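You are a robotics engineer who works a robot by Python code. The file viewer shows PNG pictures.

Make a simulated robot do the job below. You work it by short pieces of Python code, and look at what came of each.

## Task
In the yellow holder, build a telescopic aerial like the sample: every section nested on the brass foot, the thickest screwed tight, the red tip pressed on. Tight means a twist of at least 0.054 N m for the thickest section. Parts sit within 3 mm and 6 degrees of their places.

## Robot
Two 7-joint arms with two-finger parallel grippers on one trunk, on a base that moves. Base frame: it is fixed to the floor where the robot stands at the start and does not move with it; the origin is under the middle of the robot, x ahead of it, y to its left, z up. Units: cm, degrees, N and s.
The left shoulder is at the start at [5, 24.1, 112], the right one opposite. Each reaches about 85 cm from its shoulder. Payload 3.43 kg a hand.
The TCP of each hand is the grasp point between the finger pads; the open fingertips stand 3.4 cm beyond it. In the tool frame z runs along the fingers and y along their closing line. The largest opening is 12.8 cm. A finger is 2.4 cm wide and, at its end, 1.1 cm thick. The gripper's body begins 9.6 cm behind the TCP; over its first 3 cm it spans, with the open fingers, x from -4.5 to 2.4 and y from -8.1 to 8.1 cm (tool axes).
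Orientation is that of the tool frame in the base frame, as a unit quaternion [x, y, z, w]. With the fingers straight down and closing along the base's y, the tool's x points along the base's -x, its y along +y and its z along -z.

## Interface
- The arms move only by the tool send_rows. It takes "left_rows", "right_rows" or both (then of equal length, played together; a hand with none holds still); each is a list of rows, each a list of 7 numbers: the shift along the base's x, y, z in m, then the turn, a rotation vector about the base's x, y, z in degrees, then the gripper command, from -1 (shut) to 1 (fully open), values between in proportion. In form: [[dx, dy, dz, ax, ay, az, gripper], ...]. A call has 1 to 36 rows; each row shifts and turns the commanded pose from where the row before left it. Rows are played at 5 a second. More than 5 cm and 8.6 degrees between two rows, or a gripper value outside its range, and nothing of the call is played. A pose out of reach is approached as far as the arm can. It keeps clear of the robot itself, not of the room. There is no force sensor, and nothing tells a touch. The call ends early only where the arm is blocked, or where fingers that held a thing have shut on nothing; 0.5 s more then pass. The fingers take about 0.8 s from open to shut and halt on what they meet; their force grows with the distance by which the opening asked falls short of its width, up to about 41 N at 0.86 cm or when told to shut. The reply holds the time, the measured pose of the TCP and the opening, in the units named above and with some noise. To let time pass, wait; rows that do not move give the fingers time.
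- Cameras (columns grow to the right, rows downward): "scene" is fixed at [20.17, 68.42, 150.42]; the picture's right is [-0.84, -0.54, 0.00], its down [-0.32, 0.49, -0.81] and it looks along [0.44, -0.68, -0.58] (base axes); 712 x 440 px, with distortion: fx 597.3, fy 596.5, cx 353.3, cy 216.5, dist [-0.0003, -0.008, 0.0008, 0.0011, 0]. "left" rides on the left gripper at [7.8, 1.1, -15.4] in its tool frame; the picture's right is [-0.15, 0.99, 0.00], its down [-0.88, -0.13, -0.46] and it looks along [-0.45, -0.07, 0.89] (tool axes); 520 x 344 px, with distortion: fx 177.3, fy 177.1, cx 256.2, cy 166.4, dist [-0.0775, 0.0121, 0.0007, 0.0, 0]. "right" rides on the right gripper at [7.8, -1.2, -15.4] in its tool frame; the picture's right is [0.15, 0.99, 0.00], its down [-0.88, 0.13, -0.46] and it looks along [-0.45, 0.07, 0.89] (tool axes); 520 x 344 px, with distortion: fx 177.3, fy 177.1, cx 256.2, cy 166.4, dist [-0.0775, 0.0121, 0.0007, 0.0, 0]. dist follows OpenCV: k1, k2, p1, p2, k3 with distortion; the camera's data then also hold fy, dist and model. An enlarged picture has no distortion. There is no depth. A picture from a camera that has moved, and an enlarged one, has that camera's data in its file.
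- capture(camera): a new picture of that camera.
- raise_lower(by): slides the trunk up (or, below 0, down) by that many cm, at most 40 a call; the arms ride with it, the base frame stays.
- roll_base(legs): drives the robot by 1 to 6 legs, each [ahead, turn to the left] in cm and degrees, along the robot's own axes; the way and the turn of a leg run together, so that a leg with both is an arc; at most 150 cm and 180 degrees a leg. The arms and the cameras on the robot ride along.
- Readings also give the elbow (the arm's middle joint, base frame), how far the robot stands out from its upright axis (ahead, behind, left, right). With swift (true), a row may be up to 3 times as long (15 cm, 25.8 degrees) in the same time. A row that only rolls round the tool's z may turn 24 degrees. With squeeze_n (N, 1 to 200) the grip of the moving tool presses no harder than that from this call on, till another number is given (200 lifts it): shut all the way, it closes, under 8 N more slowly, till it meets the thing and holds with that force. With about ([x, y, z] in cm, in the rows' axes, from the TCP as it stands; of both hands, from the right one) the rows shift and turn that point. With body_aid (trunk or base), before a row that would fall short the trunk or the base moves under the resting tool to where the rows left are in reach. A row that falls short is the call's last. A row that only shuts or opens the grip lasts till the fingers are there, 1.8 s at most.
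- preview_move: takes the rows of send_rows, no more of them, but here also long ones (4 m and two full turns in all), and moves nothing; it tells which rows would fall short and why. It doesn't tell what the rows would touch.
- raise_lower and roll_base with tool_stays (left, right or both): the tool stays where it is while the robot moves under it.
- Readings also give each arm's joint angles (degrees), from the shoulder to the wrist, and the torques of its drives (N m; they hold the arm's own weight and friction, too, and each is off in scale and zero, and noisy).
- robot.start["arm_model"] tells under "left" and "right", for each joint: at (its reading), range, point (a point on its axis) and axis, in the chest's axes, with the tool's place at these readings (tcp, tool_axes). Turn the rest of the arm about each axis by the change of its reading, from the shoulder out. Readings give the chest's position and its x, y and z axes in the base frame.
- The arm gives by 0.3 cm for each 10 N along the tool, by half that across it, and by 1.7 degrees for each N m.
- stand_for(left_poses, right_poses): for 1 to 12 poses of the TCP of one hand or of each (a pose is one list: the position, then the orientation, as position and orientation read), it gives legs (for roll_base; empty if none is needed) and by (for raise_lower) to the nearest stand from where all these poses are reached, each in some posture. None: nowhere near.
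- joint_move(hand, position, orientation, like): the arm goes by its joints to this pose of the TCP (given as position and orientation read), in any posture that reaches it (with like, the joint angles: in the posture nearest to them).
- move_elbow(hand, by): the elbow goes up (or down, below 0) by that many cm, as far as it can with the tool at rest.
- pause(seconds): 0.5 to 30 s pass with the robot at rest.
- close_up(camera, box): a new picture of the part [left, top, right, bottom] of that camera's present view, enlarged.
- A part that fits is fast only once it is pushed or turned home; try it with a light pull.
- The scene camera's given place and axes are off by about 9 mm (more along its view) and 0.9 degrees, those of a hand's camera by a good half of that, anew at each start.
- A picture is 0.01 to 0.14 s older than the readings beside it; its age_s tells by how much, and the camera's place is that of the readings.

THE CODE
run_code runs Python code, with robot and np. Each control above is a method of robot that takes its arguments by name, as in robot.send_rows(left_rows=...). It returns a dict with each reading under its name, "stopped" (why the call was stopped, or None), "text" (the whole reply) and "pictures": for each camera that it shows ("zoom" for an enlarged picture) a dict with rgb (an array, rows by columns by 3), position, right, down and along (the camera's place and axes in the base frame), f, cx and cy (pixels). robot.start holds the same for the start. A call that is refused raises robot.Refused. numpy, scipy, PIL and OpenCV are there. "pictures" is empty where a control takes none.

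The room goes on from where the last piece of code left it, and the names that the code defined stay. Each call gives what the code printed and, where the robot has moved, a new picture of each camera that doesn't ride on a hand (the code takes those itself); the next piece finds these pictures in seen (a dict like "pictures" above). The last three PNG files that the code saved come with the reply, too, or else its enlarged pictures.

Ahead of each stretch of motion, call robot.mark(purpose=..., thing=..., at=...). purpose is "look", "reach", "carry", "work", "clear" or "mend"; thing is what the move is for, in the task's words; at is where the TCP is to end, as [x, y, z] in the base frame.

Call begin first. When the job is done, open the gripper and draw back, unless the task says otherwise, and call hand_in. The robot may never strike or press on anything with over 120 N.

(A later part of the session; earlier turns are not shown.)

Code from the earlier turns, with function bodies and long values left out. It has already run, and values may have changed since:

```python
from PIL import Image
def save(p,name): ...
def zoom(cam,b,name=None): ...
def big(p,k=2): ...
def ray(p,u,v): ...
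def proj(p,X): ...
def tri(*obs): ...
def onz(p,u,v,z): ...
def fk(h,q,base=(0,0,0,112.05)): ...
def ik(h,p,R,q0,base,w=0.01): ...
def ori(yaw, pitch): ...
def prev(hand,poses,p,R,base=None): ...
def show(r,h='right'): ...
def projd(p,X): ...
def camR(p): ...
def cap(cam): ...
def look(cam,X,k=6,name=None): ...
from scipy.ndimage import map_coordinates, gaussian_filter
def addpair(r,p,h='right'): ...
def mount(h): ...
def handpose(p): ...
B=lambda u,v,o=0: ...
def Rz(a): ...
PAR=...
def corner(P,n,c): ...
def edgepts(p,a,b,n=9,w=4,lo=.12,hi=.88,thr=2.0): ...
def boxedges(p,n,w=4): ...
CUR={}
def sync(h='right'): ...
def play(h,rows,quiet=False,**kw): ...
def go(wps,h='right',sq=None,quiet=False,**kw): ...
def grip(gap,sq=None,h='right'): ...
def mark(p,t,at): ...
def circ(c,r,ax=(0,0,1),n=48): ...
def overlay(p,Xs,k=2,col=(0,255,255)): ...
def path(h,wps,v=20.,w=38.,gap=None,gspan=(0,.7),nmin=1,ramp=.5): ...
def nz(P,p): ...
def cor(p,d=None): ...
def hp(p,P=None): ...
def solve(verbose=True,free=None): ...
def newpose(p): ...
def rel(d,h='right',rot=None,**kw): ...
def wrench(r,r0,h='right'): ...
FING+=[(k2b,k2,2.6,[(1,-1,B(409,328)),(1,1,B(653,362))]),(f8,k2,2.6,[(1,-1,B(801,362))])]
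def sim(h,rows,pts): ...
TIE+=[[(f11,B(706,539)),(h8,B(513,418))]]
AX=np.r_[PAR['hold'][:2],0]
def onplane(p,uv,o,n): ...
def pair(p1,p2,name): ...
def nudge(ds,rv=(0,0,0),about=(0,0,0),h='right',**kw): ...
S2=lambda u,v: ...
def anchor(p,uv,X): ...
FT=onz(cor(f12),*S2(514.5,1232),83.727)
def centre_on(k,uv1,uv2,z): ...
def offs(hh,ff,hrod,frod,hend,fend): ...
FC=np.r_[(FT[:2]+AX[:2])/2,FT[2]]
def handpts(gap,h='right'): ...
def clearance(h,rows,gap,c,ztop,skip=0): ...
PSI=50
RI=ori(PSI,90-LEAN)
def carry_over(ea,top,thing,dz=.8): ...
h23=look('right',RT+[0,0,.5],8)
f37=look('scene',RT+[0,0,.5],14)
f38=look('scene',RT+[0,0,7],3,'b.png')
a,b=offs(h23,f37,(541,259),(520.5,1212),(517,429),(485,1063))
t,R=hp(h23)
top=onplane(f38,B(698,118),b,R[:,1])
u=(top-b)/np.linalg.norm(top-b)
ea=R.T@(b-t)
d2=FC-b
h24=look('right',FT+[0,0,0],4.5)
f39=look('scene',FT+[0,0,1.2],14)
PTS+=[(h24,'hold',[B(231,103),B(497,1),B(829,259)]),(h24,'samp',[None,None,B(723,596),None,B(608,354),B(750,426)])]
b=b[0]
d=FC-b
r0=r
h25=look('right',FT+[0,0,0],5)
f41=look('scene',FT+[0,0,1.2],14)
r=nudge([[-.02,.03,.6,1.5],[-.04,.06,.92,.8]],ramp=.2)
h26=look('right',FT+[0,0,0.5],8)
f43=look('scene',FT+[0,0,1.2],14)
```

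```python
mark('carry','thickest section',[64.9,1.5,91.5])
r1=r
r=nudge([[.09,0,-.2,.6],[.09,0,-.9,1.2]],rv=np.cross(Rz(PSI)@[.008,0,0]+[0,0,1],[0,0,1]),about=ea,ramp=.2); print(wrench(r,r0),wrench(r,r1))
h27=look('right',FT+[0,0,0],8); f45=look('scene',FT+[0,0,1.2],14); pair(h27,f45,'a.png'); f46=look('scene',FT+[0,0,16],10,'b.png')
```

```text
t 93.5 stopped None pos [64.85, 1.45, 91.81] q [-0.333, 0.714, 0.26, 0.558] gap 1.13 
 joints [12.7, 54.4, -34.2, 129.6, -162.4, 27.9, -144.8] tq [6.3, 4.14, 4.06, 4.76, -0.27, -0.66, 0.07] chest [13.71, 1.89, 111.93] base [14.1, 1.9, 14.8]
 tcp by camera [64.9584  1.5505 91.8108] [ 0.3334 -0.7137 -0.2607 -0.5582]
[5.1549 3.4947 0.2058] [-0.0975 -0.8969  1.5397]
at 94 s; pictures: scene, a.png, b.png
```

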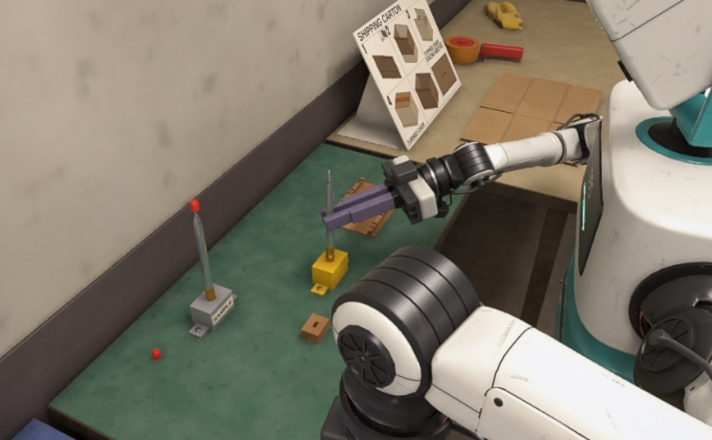

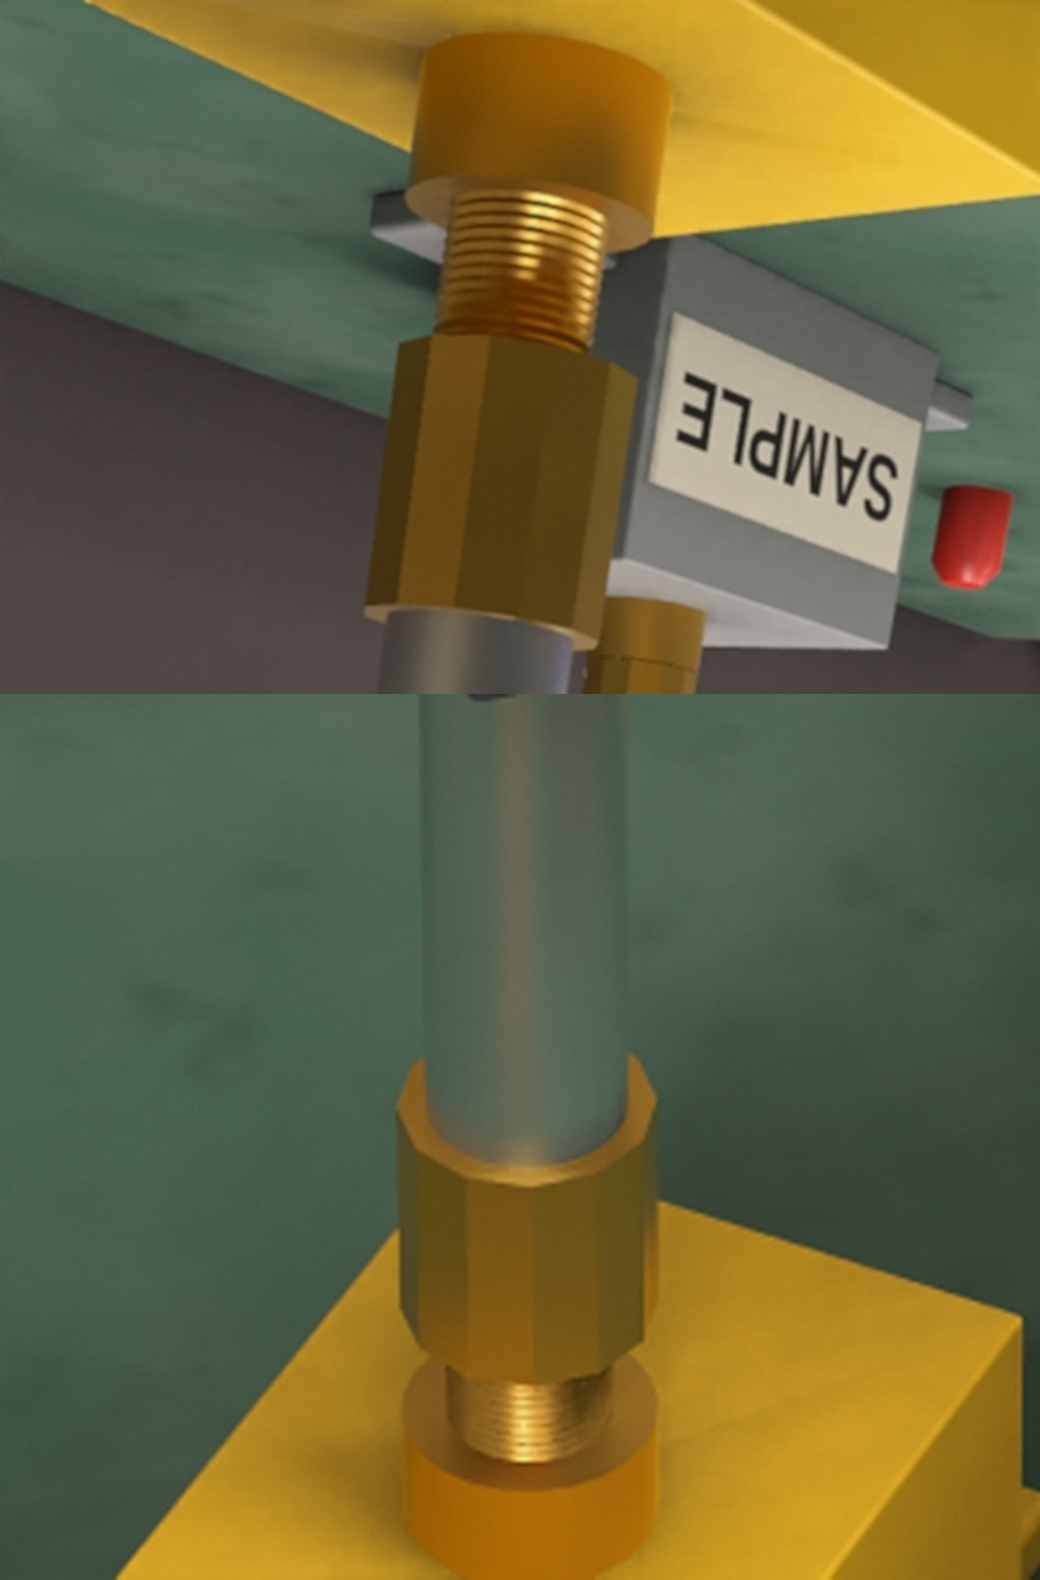

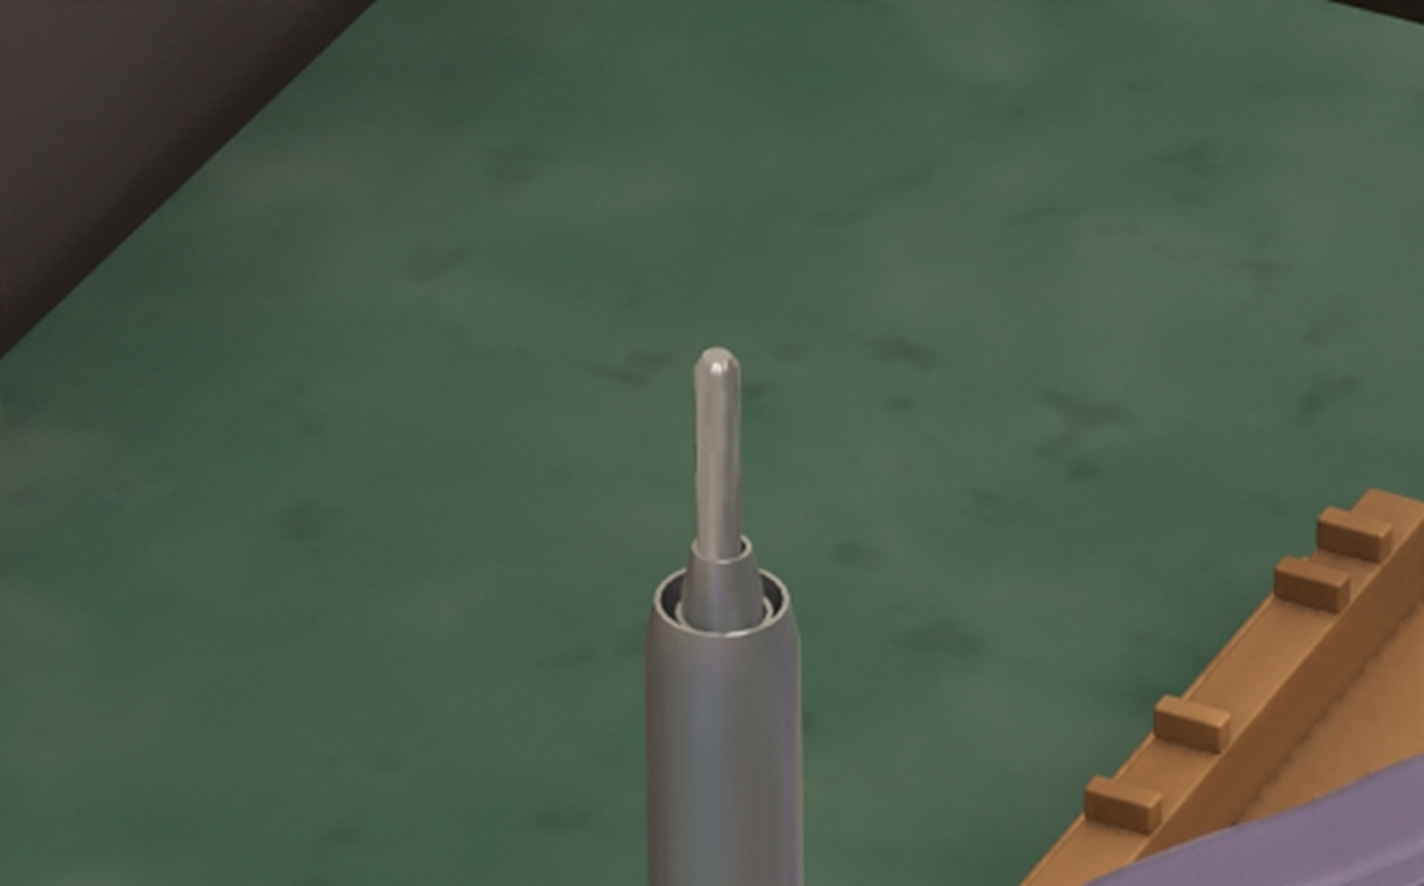

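```python
mark('clear','thickest section',CUR['right'][0])
r=grip(3.6)
h28=look('right',FT+[0,0,0],8); f47=look('scene',FT+[0,0,1.2],14); pair(h28,f47,'a.png'); f48=look('scene',FT+[0,0,16],10,'b.png')
```

```text
t 94.5 stopped None pos [64.82, 1.45, 91.76] q [-0.334, 0.714, 0.26, 0.558] gap 3.57 
 joints [12.6, 54.4, -34.2, 129.7, -162.5, 27.9, -144.8] tq [6.84, 4.48, 4.67, 4.68, -0.47, -0.82, 0.0] chest [13.72, 1.9, 111.93] base [14.1, 1.9, 14.8]
 tcp by camera [64.925   1.5593 91.7682] [ 0.3335 -0.7137 -0.2605 -0.5582]
at 95 s; pictures: scene, a.png, b.png
```

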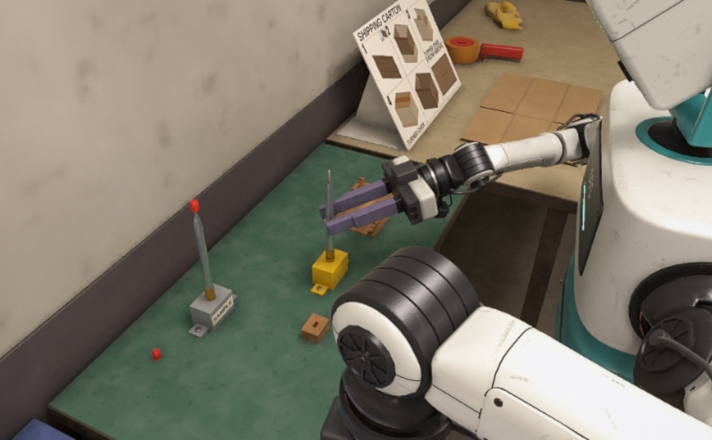

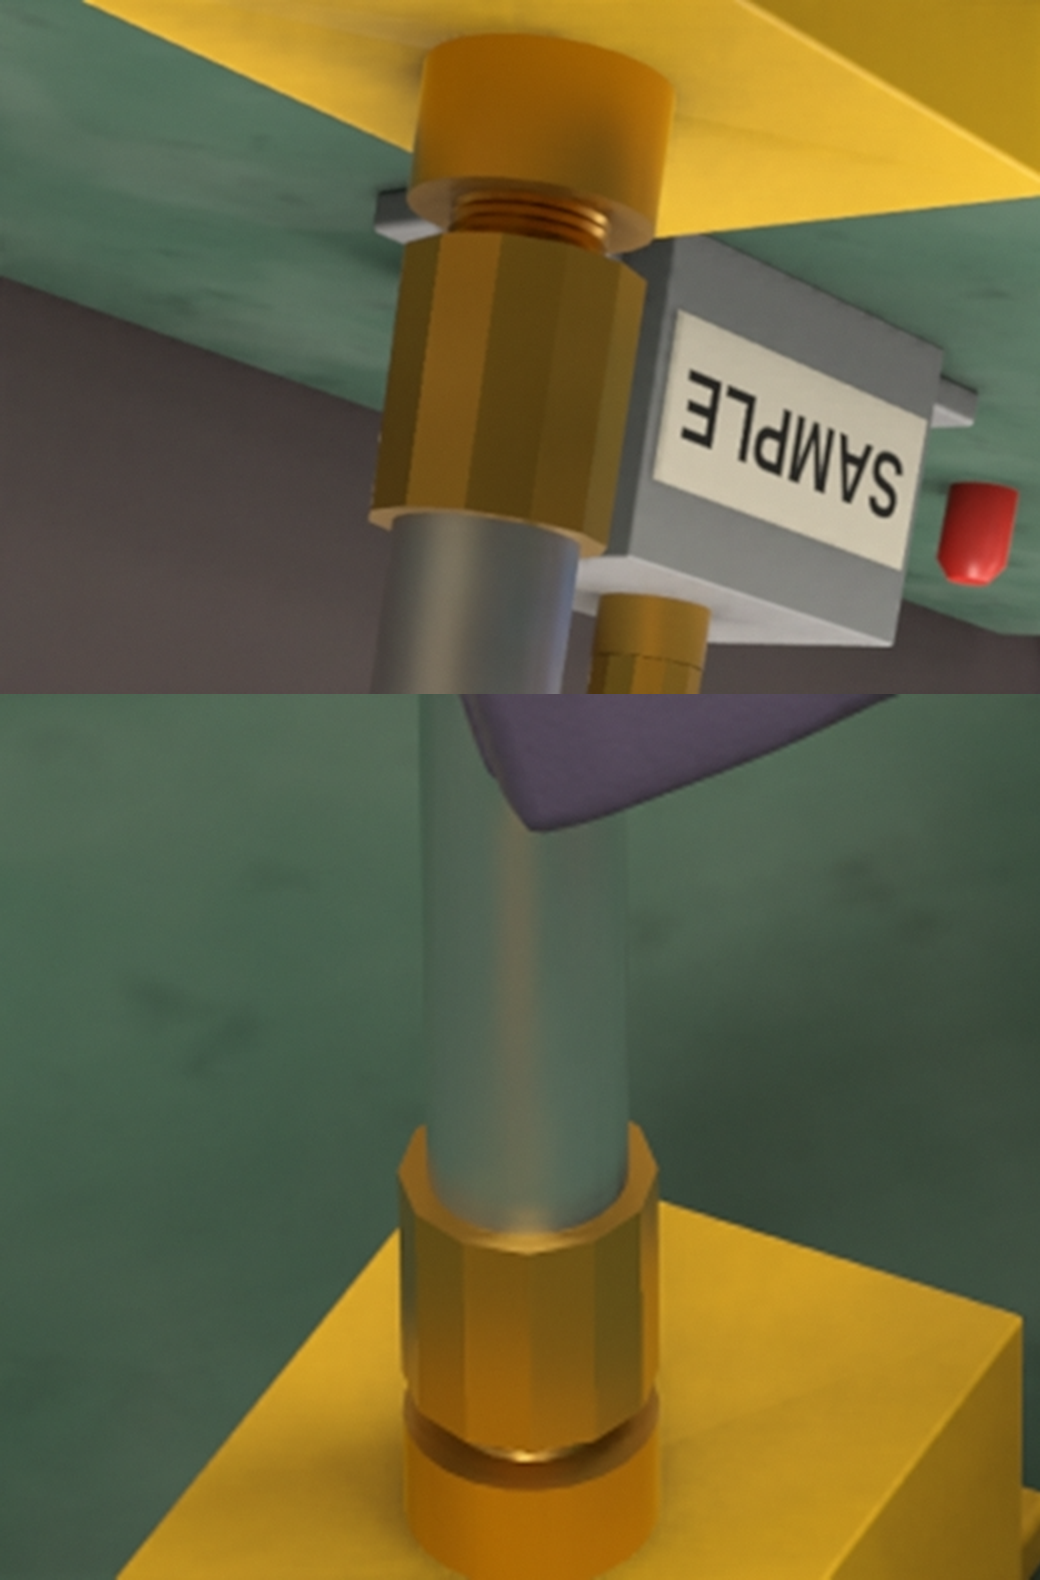

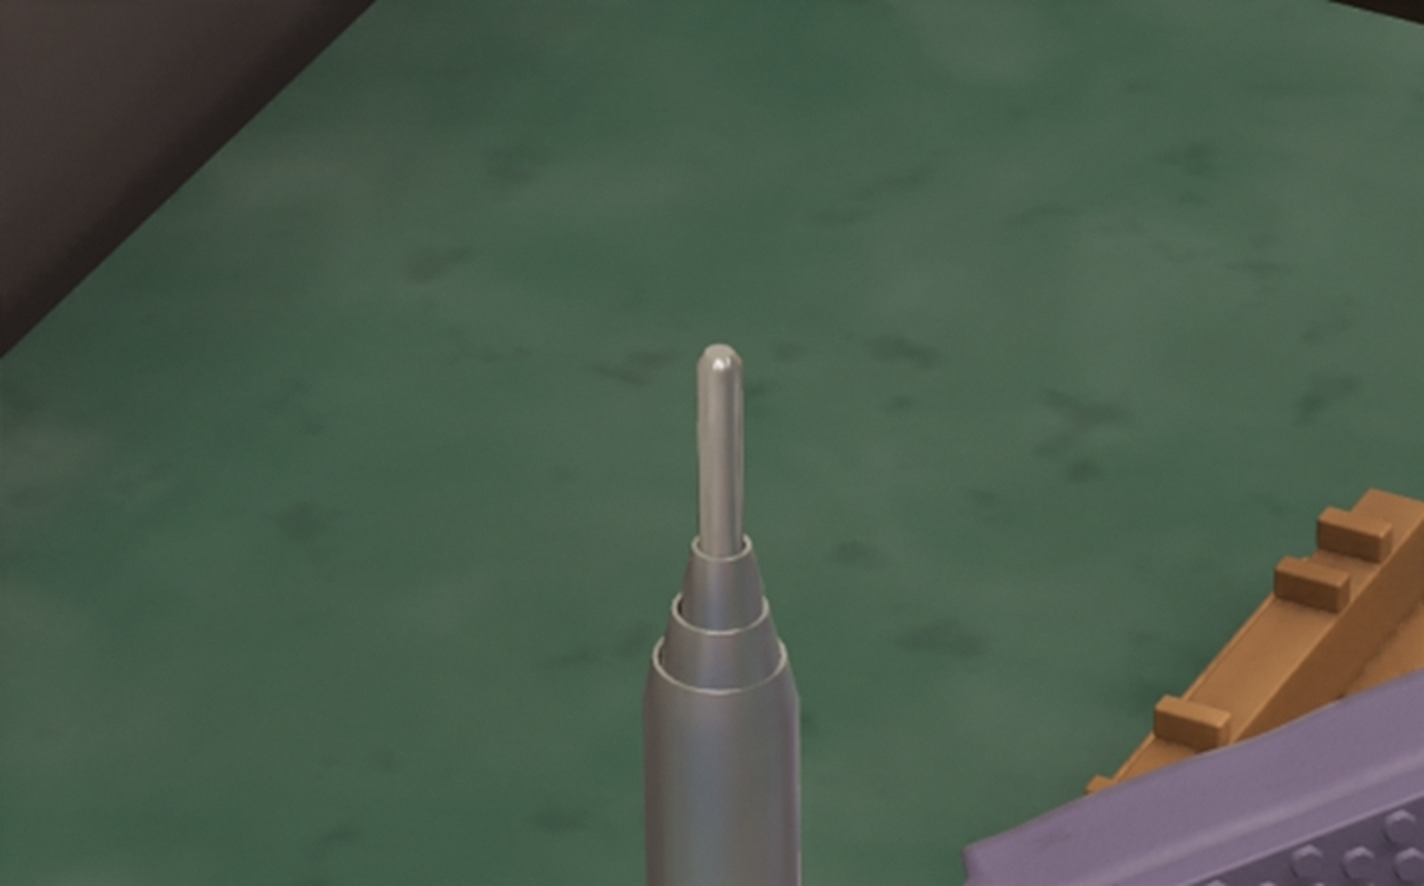

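```python
SC=np.r_[FC[:2]+[-.02,.0],99.0]
for y0 in (50,60,70):
    rows,_=path('right',[(SC,ori(y0,0))],gap=4.5)
    print(y0,len(rows),robot.preview_move(right_rows=rows+[[0,0,0,0,0,-20,0]]*17)['text'])
print(clearance('right',rows,3.6,SC,100.6))
q,e=ik('right',SC,ori(55,0),np.array([95,30,-80,85,-88,105,-160.]),(13.8,1.8,14.7,112)); print(q,e)
```

```text
50 13 every row is in reach
60 13 every row is in reach
70 13 right hand would fall short: row 11, 12, 13 (row 11: joint 7 at its end (1 is at the shoulder); short by 0.4 cm and 5.0 degrees; another posture of the arm reaches the last pose; with body_aid the robot looks for a place from which the rows are in reach)
(array([2. , 2. , 1.9, 1.8, 1.7, 1.6, 1.6, 1.6, 1.7, 1.9, 2. , 2.1, 2.2]), np.float64(85.5))
[  95.9752   24.9421  -79.4494   81.326   -86.4986  103.6964 -162.9918] 6.848937301040662e-06
at 95 s; pictures: scene
```

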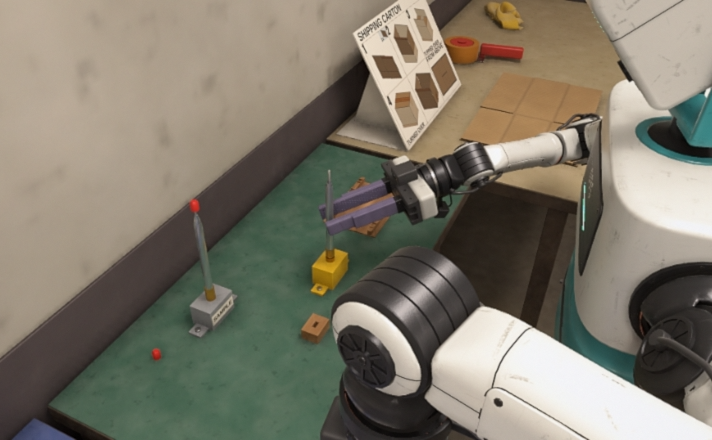

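```python
mark('reach','thickest section',SC)
r=go([(SC,ori(48,0))],gap=4.4,gspan=(0,.3)); print(r['right_elbow'])
h29=look('right',SC+[0,0,-8],3,'a.png'); f49=look('scene',SC+[0,0,-2],8,'b.png')
```

```text
t 97.6 stopped None pos [66.23, 3.19, 98.71] q [-0.408, 0.913, 0.003, -0.002] gap 4.36 
 joints [90.2, 23.7, -71.2, 81.6, -92.3, 108.7, -156.0] tq [15.13, 0.03, 5.99, 0.66, -0.22, -0.06, 0.06] chest [13.81, 1.79, 111.89] base [14.1, 1.9, 14.8]
 tcp by camera [66.1706  3.2263 98.7268] [ 0.4088 -0.9126 -0.0033  0.0022]
[55.68, -23.55, 112.61]
at 98 s; pictures: scene, a.png, b.png
```

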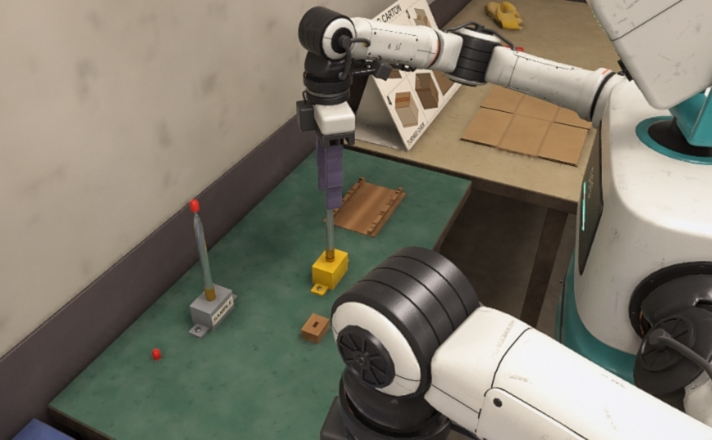

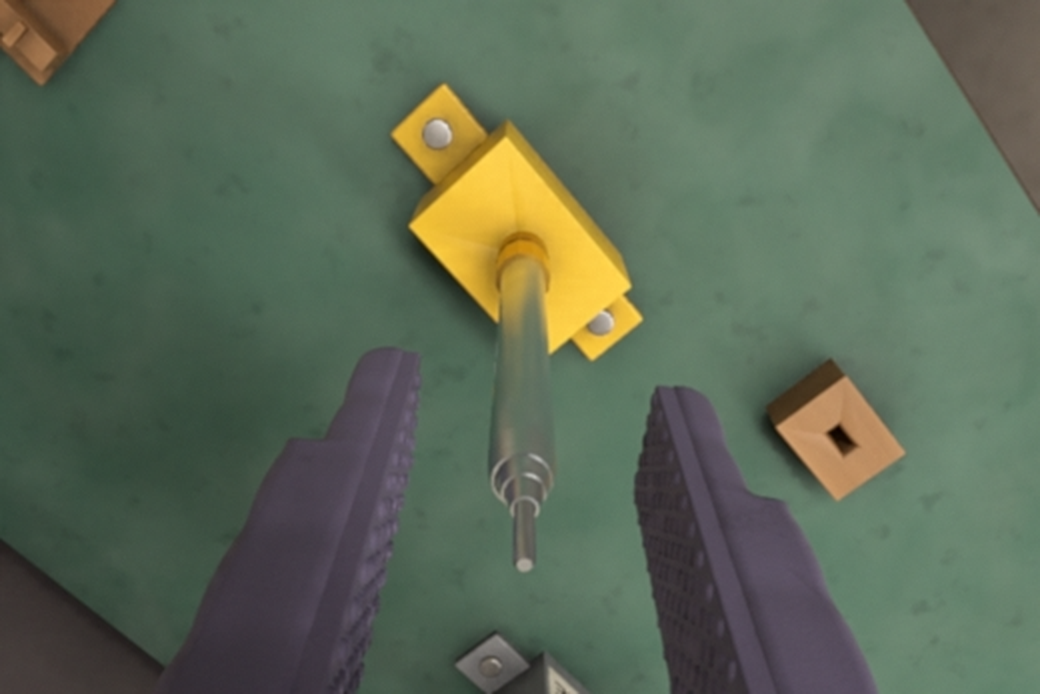

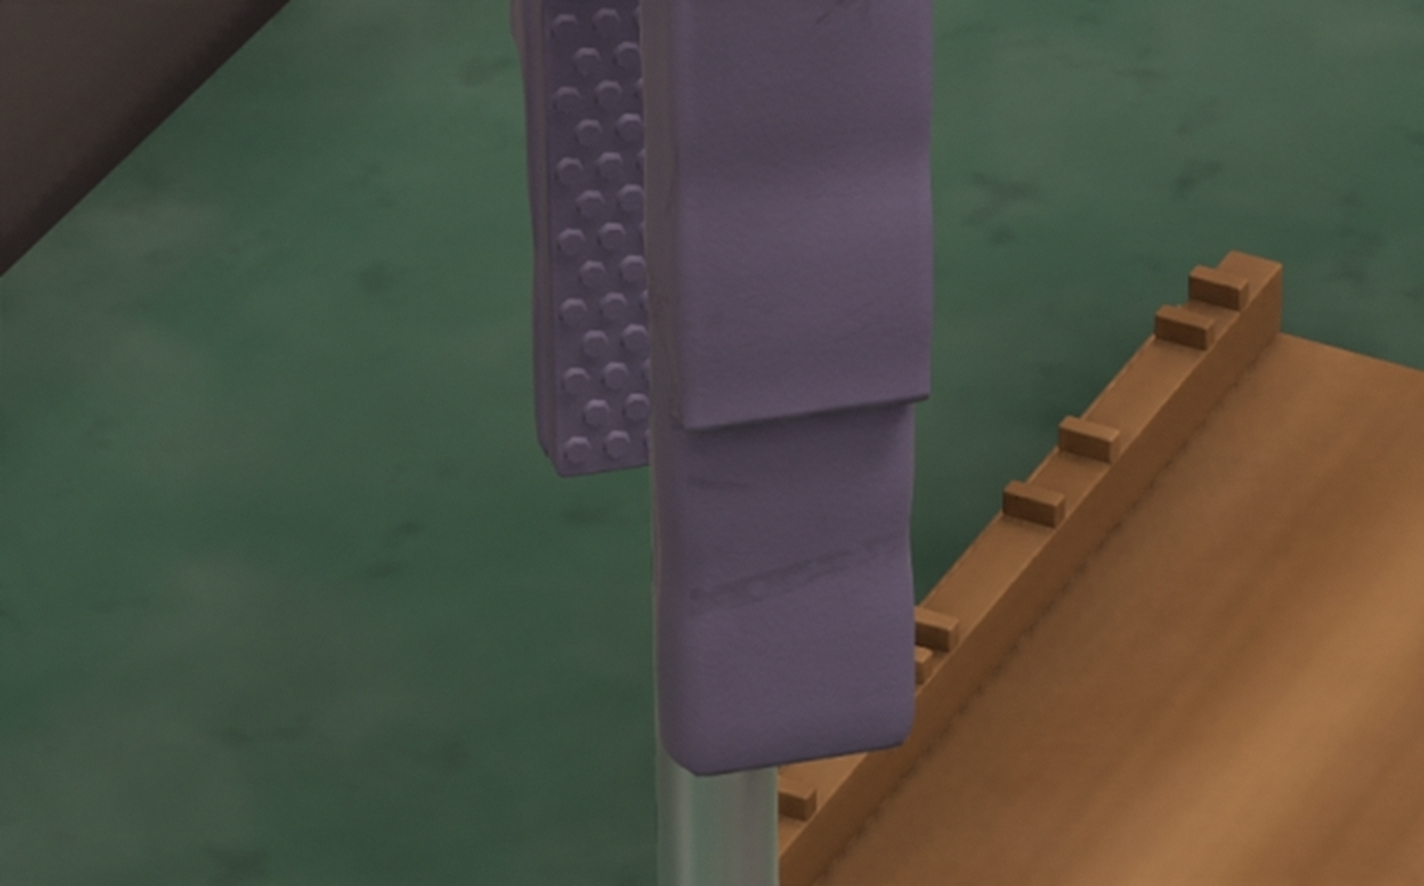

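```python
PTS+=[(h29,'hold',[B(409,226),B(507,137),B(631,287),None,B(508,120)]),(h29,'block',[B(773,424),B(847,373),B(906,453),B(837,501),B(832,360)])]
FING+=[(f49,h29,4.38,[(-1,-1,B(559,478))])]; TIE+=[[(h29,B(524.5,565)),(f48,B(720,352))]]
solve(free=[newpose(h29)])
t,R=hp(h29); print(t,R[:,2]); rt=tri((cor(h29),*B(524.5,565)),(cor(f48),*B(720,352))); print(rt,R.T@(rt[0]-t))
st=tri((cor(h29),*B(522,478)),(cor(f48),*B(720.5,658))); print(st,R.T@(st[0]-t))
```

```text
pt right 45 hold 0.3; pt right 45 block 0.98; fing scene 45 0.09; tie 0.08; 
nright45 [-0.02   0.001 -0.021 -0.003 -0.031 -0.007] +- [0.044 0.036 0.023 0.068 0.072 0.086]
[66.1967  3.2392 98.7408] [-0.0068  0.0046 -1.    ]
(array([ 66.29  ,   3.184 , 100.5839]), [0.002, 0.002]) [-0.0188 -0.0914 -1.8439]
(array([66.3251,  3.1552, 97.6501]), [0.012, 0.012]) [-0.0237 -0.1608  1.0894]
at 98 s; pictures: none, as the robot has not moved
```

```python
r=nudge([[.13,-.07,0]],rv=[-.0046,-.0068,0],about=[0,0,2.4],v=.4,ramp=.2,gap=2.2)
mark('work','thickest section',SC)
r=grip(0,sq=9); rg=r
f50=look('scene',FT+[0,0,0],16)
def roll(total,g,dz=0,step=20):
    n=int(np.ceil(abs(total)/step))+1; w=np.ones(n); w[0]=w[-1]=.5; w*=total/w.sum()
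    return ([[0,0,dz/100,0,0,0,g]] if dz else [])+[[0,0,0,0,0,float(a),g] for a in w]
r=play('right',roll(-160,-1,-.1)); print(wrench(r,rg))
f51=look('scene',FT+[0,0,0],16)
def side(ps,name,w=470): Image.fromarray(np.hstack([np.array(big(p))[:,712-w//2:712+w//2] for p in ps])).save(name)
side([f50,f51],'a.png'); h30=look('right',SC+[0,0,-8],3,'b.png')
```

```text
t 98.8 stopped None pos [66.16, 3.11, 98.78] q [-0.407, 0.914, -0.002, 0.003] gap 2.36 
 joints [94.5, 25.0, -77.9, 82.2, -88.2, 104.4, -155.4] tq [15.38, -0.18, 6.11, -0.11, -0.2, -0.01, 0.03] chest [13.83, 1.74, 112.09] base [14.1, 1.9, 14.8]
 tcp by camera [66.1852  3.0456 98.8433] [ 0.4063 -0.9137  0.002  -0.0026]
t 99.9 stopped None pos [66.2, 3.11, 98.79] q [-0.406, 0.914, -0.003, -0.001] gap 1.21 
 joints [94.5, 24.7, -77.9, 81.7, -88.0, 104.7, -155.7] tq [15.31, -0.92, 5.65, -0.04, -0.17, 0.12, -0.05] chest [13.84, 1.74, 112.09] base [14.1, 1.9, 14.8]
 tcp by camera [66.2496  3.2145 98.8123] [ 0.4061 -0.9138  0.0019  0.0005]
t 102.3 stopped None pos [66.34, 3.07, 98.79] q [0.831, 0.556, -0.003, 0.0] gap 1.2 
 joints [100.2, 25.4, -86.5, 81.2, -81.7, 99.3, 3.7] tq [15.78, -0.88, 5.49, -0.96, -0.01, 0.06, 0.03] chest [13.86, 1.75, 112.09] base [14.1, 1.9, 14.8]
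 tcp by camera [66.3702  3.0367 98.8065] [-0.83   -0.5577  0.0023  0.0004]
[ 0.3305 -0.3004 -0.4909]
at 102 s; pictures: scene, a.png, b.png
```

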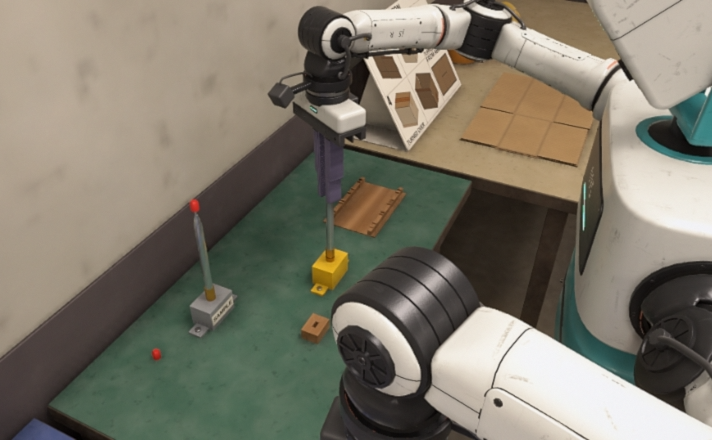

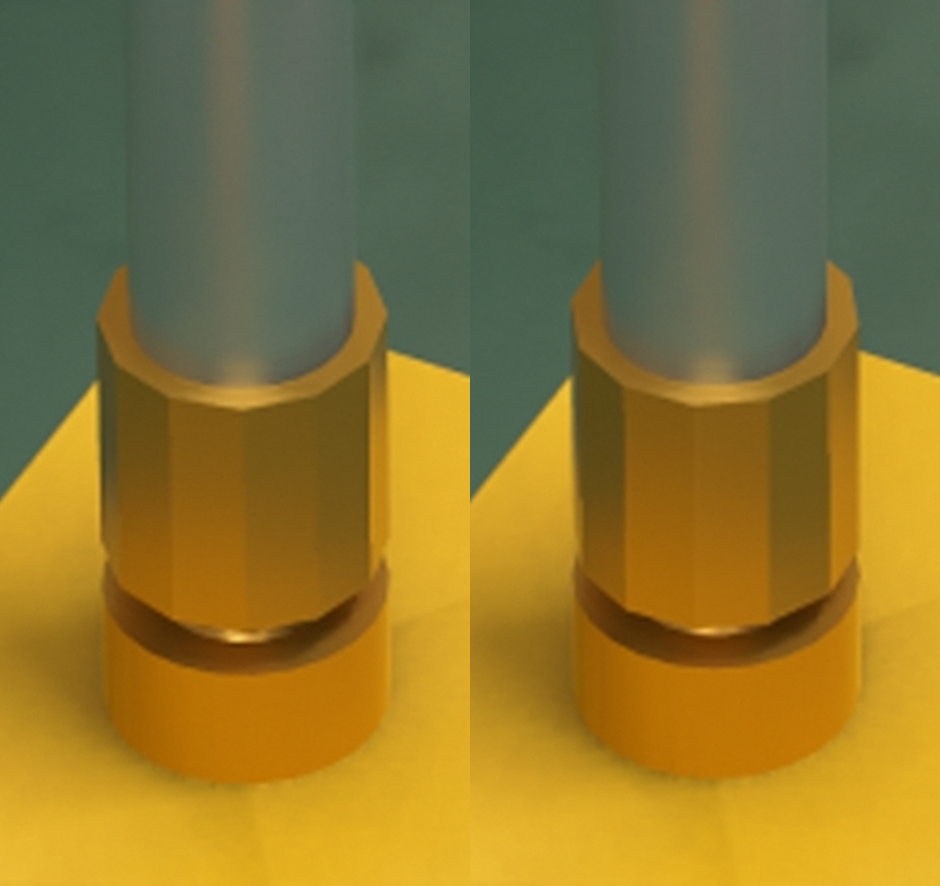

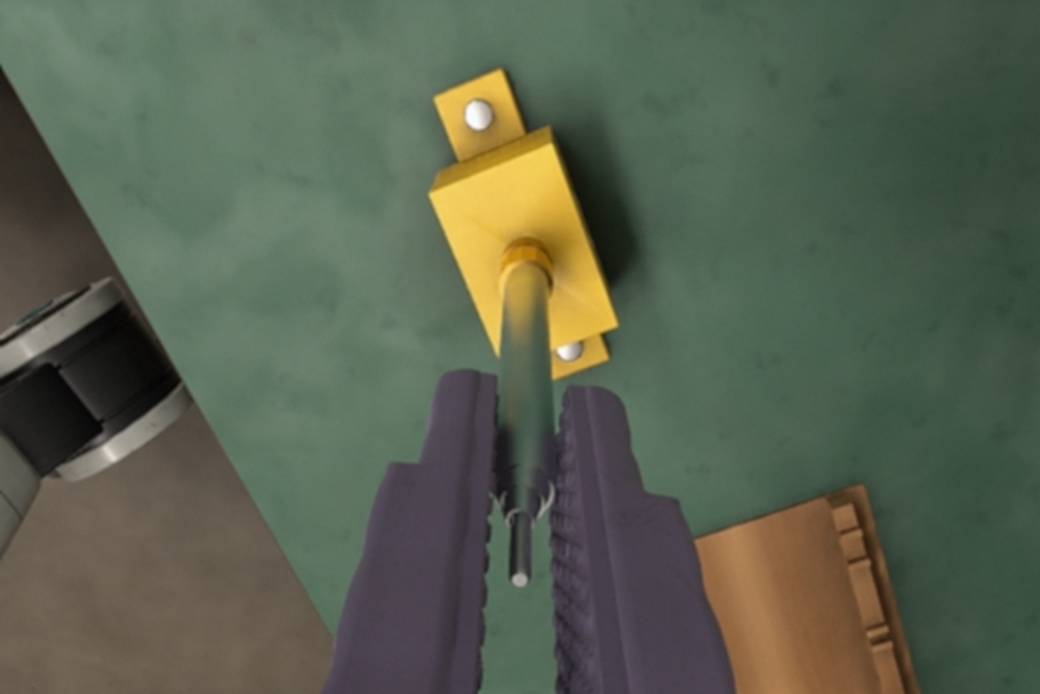

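```python
r=play('right',roll(-160,-1,-.15)); print(wrench(r,rg))
f52=look('scene',FT+[0,0,0],16); side([f50,f51,f52],'a.png')
```

```text
t 104.6 stopped None pos [66.31, 3.04, 98.75] q [-0.693, 0.721, -0.002, 0.001] gap 1.2 
 joints [105.8, 25.5, -94.7, 81.8, -76.5, 94.2, 163.0] tq [13.78, -0.76, 4.91, -1.19, -0.08, -0.02, 0.05] chest [13.82, 1.81, 112.05] base [14.1, 1.9, 14.8]
 tcp by camera [66.2219  3.1963 98.7472] [ 0.6934 -0.7205  0.0024 -0.0013]
[-0.0882 -0.5091  2.6864]
at 105 s; pictures: scene, a.png
```

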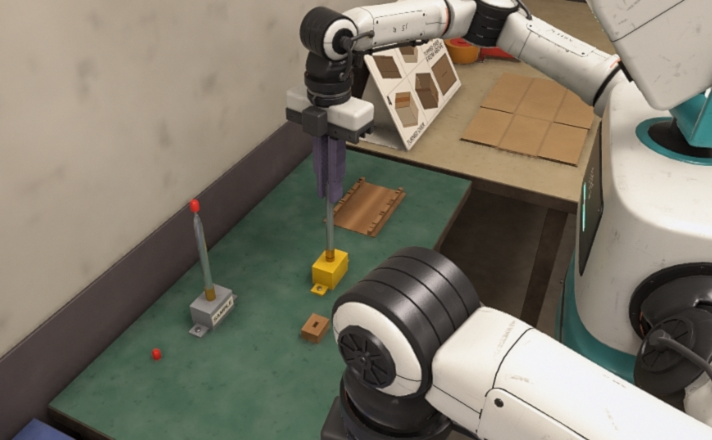

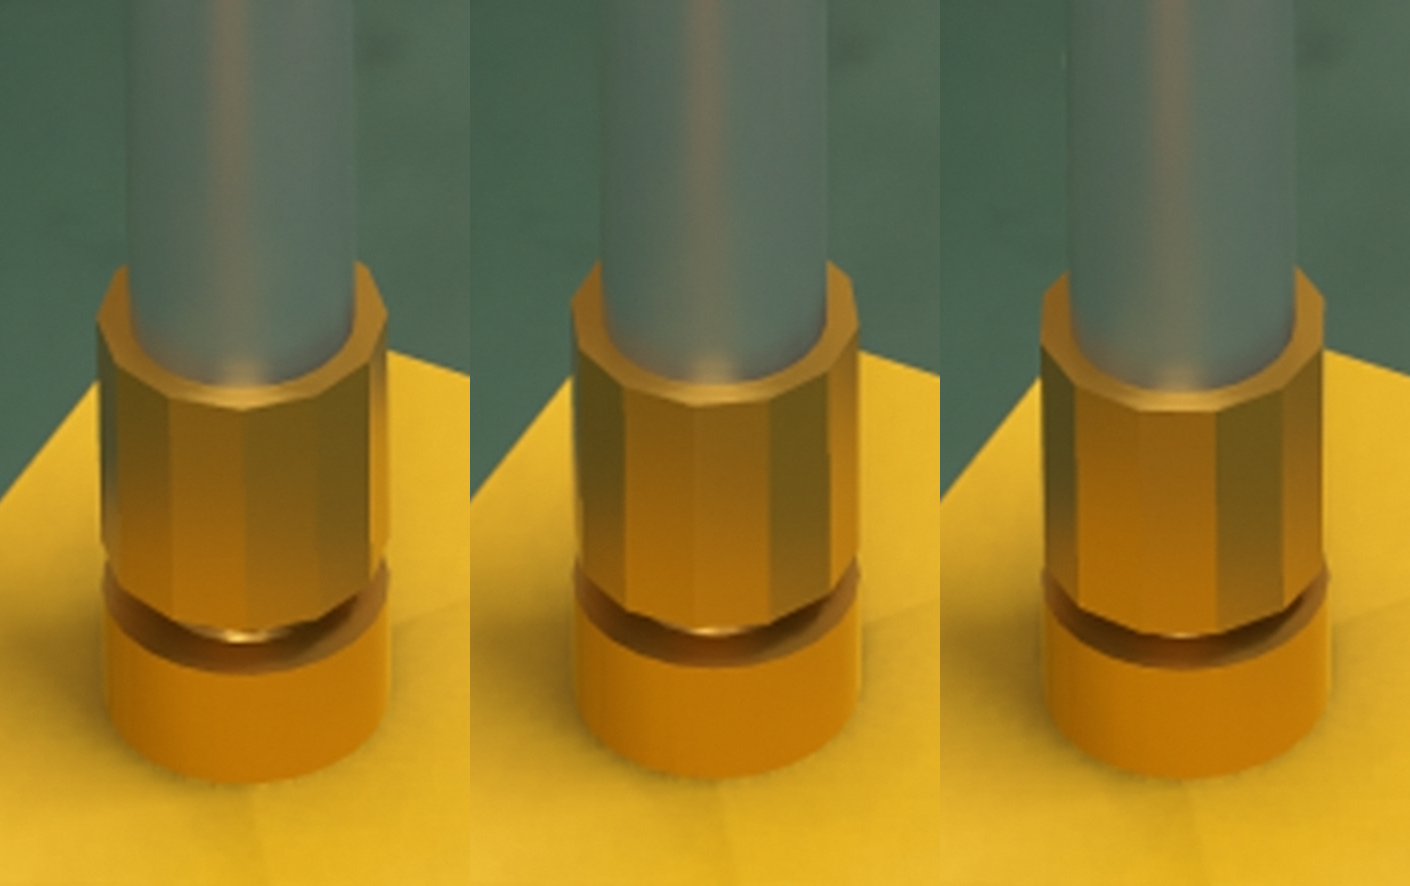

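```python
def stroke(back=325,fwd=325,sq=9,dz=-.08):
    go_=2.3/6.4-1
    play('right',[[0,0,0,0,0,0,go_]]+roll(back,go_,step=23),quiet=True)
    return play('right',[[0,0,0,0,0,0,-1]]+roll(-fwd,-1,dz,step=21),squeeze_n=sq)
r=stroke(); print(wrench(r,rg)); f53=look('scene',FT+[0,0,0],16)
assert not r['stopped'] and np.linalg.norm(CUR['right'][0][:2]-SC[:2])<.4
r=stroke(); print(wrench(r,rg)); f54=look('scene',FT+[0,0,0],16); side([f52,f53,f54],'a.png')
```

```text
t 114.1 stopped None pos [66.3, 3.2, 98.48] q [-0.694, 0.72, -0.002, 0.001] gap 1.19 
 joints [105.2, 25.5, -94.2, 81.7, -77.0, 94.3, 163.0] tq [14.87, -0.81, 5.83, -1.98, -0.15, -0.01, 0.01] chest [13.85, 1.82, 112.05] base [14.1, 1.9, 14.8]
 tcp by camera [66.3853  3.1126 98.5495] [ 0.6935 -0.7205  0.0013 -0.0004]
[-0.3692 -0.4124 -0.086 ]
t 123.6 stopped None pos [66.43, 3.16, 98.55] q [-0.694, 0.72, 0.001, 0.001] gap 1.18 
 joints [105.1, 25.5, -94.3, 81.5, -76.8, 94.2, 162.8] tq [15.7, -1.0, 5.48, -1.9, -0.24, -0.1, 0.08] chest [13.81, 1.73, 111.98] base [14.1, 1.9, 14.8]
 tcp by camera [66.457   3.0147 98.3668] [ 0.694  -0.72    0.0002 -0.0006]
[-0.8023 -0.5943 -0.3801]
at 124 s; pictures: scene, a.png
```

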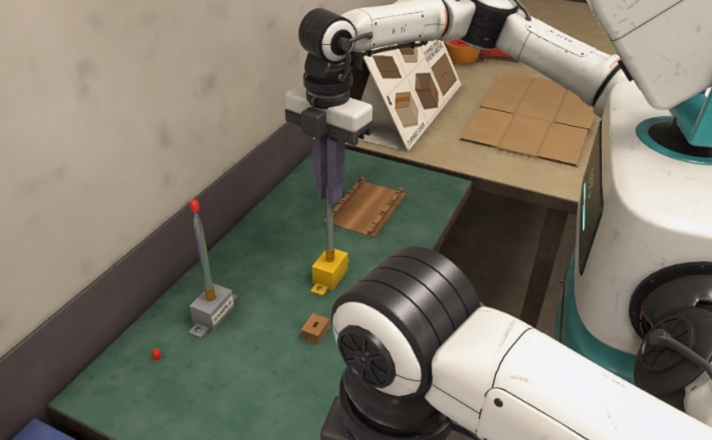

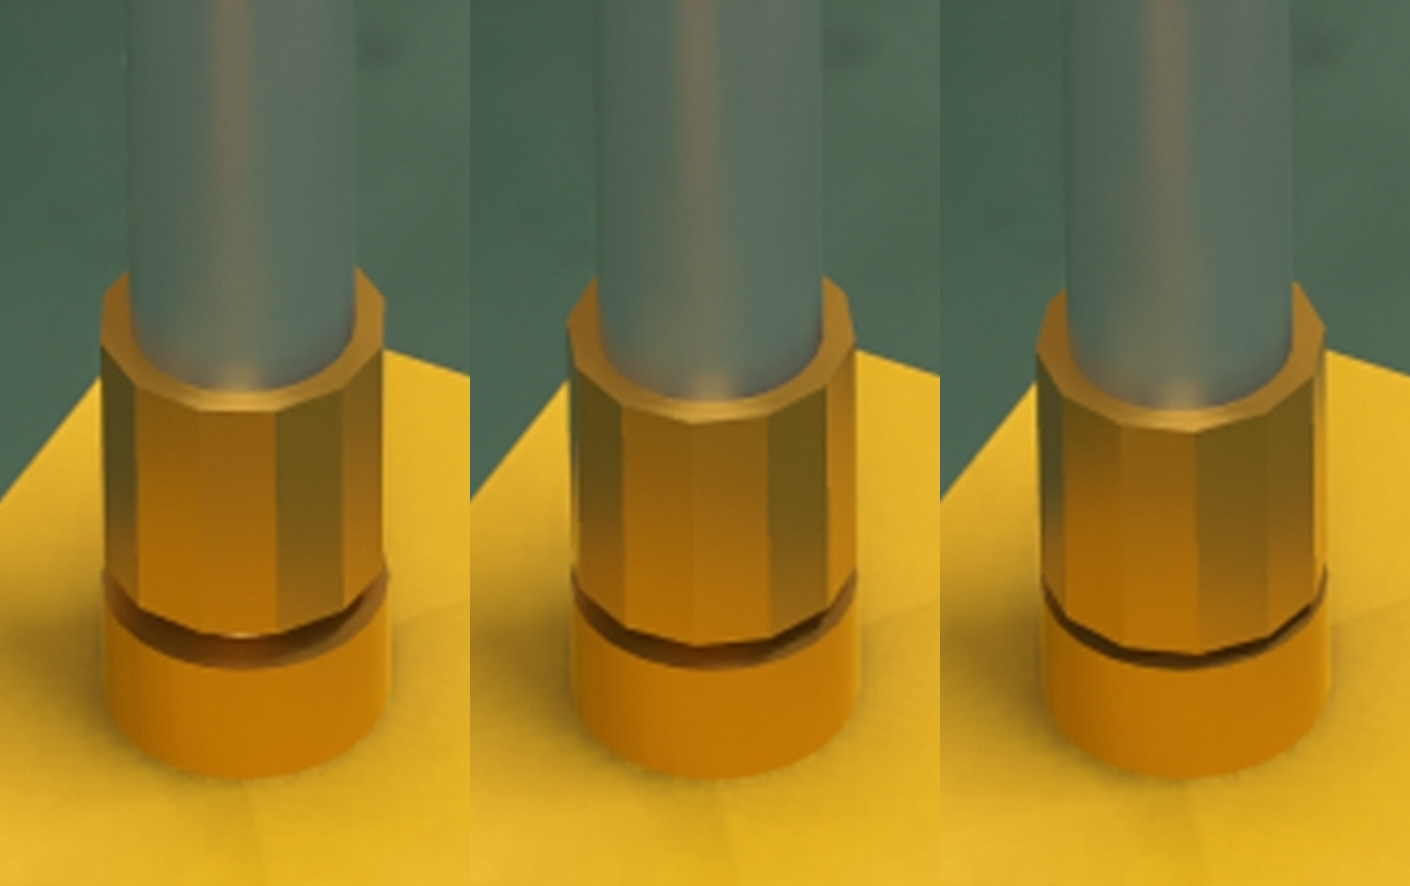

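```python
go_=2.3/6.4-1
play('right',[[0,0,0,0,0,0,go_]]+roll(325,go_,step=23),quiet=True)
r=play('right',[[0,0,0,0,0,0,-1],[-.0008,.0004,-.001,0,0,0,-1]]+roll(-325,-1,0,step=21),squeeze_n=9); print(wrench(r,rg))
f55=look('scene',FT+[0,0,0],16); fs=look('scene',np.r_[PAR['samp'][:2],FT[2]],16); side([f54,f55,fs],'a.png')
```

```text
t 132.8 stopped None pos [66.32, 3.17, 98.37] q [-0.696, 0.718, -0.002, 0.001] gap 1.16 
 joints [104.6, 25.6, -93.5, 82.1, -77.7, 94.6, 163.0] tq [14.92, 0.19, 6.26, -1.47, -0.13, 0.0, 0.07] chest [13.82, 1.73, 111.96] base [14.1, 1.9, 14.8]
 tcp by camera [66.2587  3.1327 98.4919] [ 0.6964 -0.7176  0.0027 -0.0015]
[-0.2497 -0.3366 -0.7048]
at 133 s; pictures: scene, a.png
```

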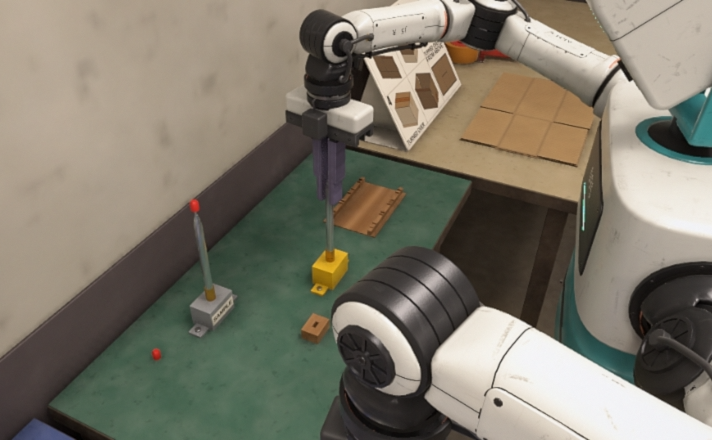

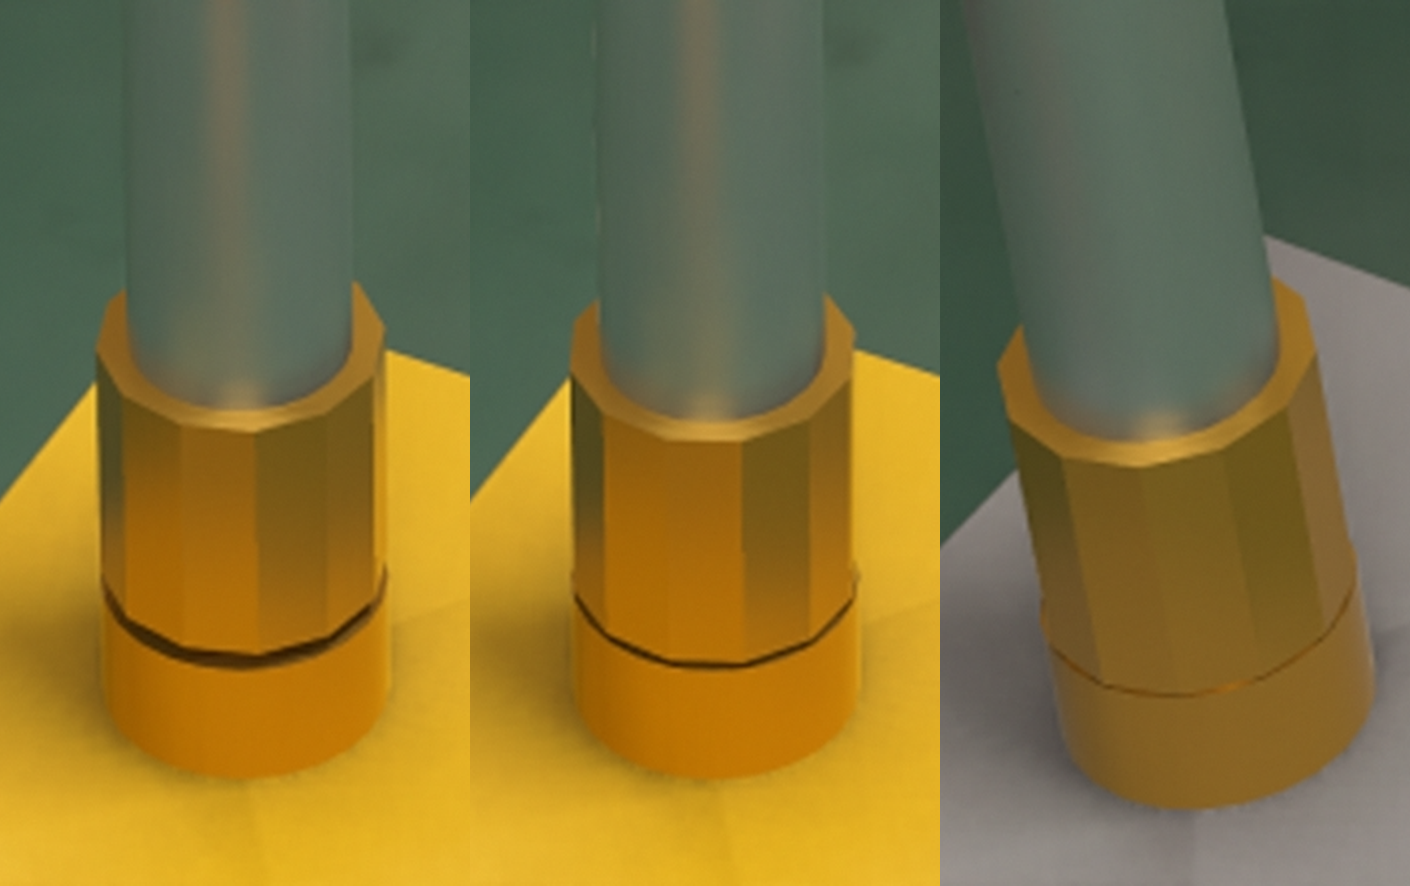

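```python
def nutangle(p):
    im=gaussian_filter(p['rgb'].astype(float),(1,.6,0)); row=im[225:255].mean(0); g=np.linalg.norm(row[2:]-row[:-2],axis=1); x=np.arange(1,len(row)-1)
    def pk(a,b): i=a+g[a:b].argmax(); w=g[i-2:i+3]; return (x[i-2:i+3]@w)/w.sum()
    L,Rr=pk(278,296),pk(421,439); c=(L+Rr)/2; best=[]
    for ph in np.arange(0,30,.25):
        xs=c-72.3*np.sin(np.radians(ph+30*np.arange(-2,2))); best.append(np.sqrt(np.interp(xs,x,g)).sum())
    return float(np.argmax(best)*.25)
print([nutangle(p) for p in (f50,f51,f52,f53,f54,f55)])
rfree=play('right',[[0,0,0,0,0,0,go_]]+roll(320,go_,step=23)); print(nutangle(look('scene',FT+[0,0,0],16)))
r=play('right',[[0,0,0,0,0,0,-1]]+roll(-80,-1,-.1,step=16),squeeze_n=14); print(wrench(r,rg))
f56=look('scene',FT+[0,0,0],16); print(nutangle(f56)); side([f55,f56,fs],'a.png')
```

```text
[25.75, 8.75, 16.75, 8.25, 22.25, 18.0]
t 136.9 stopped None pos [66.29, 3.18, 98.39] q [-0.412, 0.911, -0.001, 0.001] gap 2.28 
 joints [96.3, 25.2, -81.2, 82.0, -86.0, 102.2, -156.3] tq [14.95, -0.23, 5.72, -0.1, -0.04, 0.0, 0.1] chest [13.82, 1.72, 111.99] base [14.1, 1.9, 14.8]
 tcp by camera [66.2988  3.1607 98.3676] [ 0.4119 -0.9112  0.0023 -0.0004]
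17.75
t 140.0 stopped None pos [66.36, 3.17, 98.36] q [0.275, 0.961, 0.0, -0.001] gap 1.14 
 joints [98.1, 25.3, -83.8, 81.4, -83.9, 100.7, -76.3] tq [13.83, -0.24, 4.74, -0.14, 0.21, 0.29, -0.04] chest [13.76, 1.73, 111.9] base [14.1, 1.9, 14.8]
 tcp by camera [66.3087  3.1495 98.3576] [-0.2756 -0.9613  0.0013  0.0011]
[1.478  0.3073 2.6068]
8.5
at 140 s; pictures: scene, a.png
```

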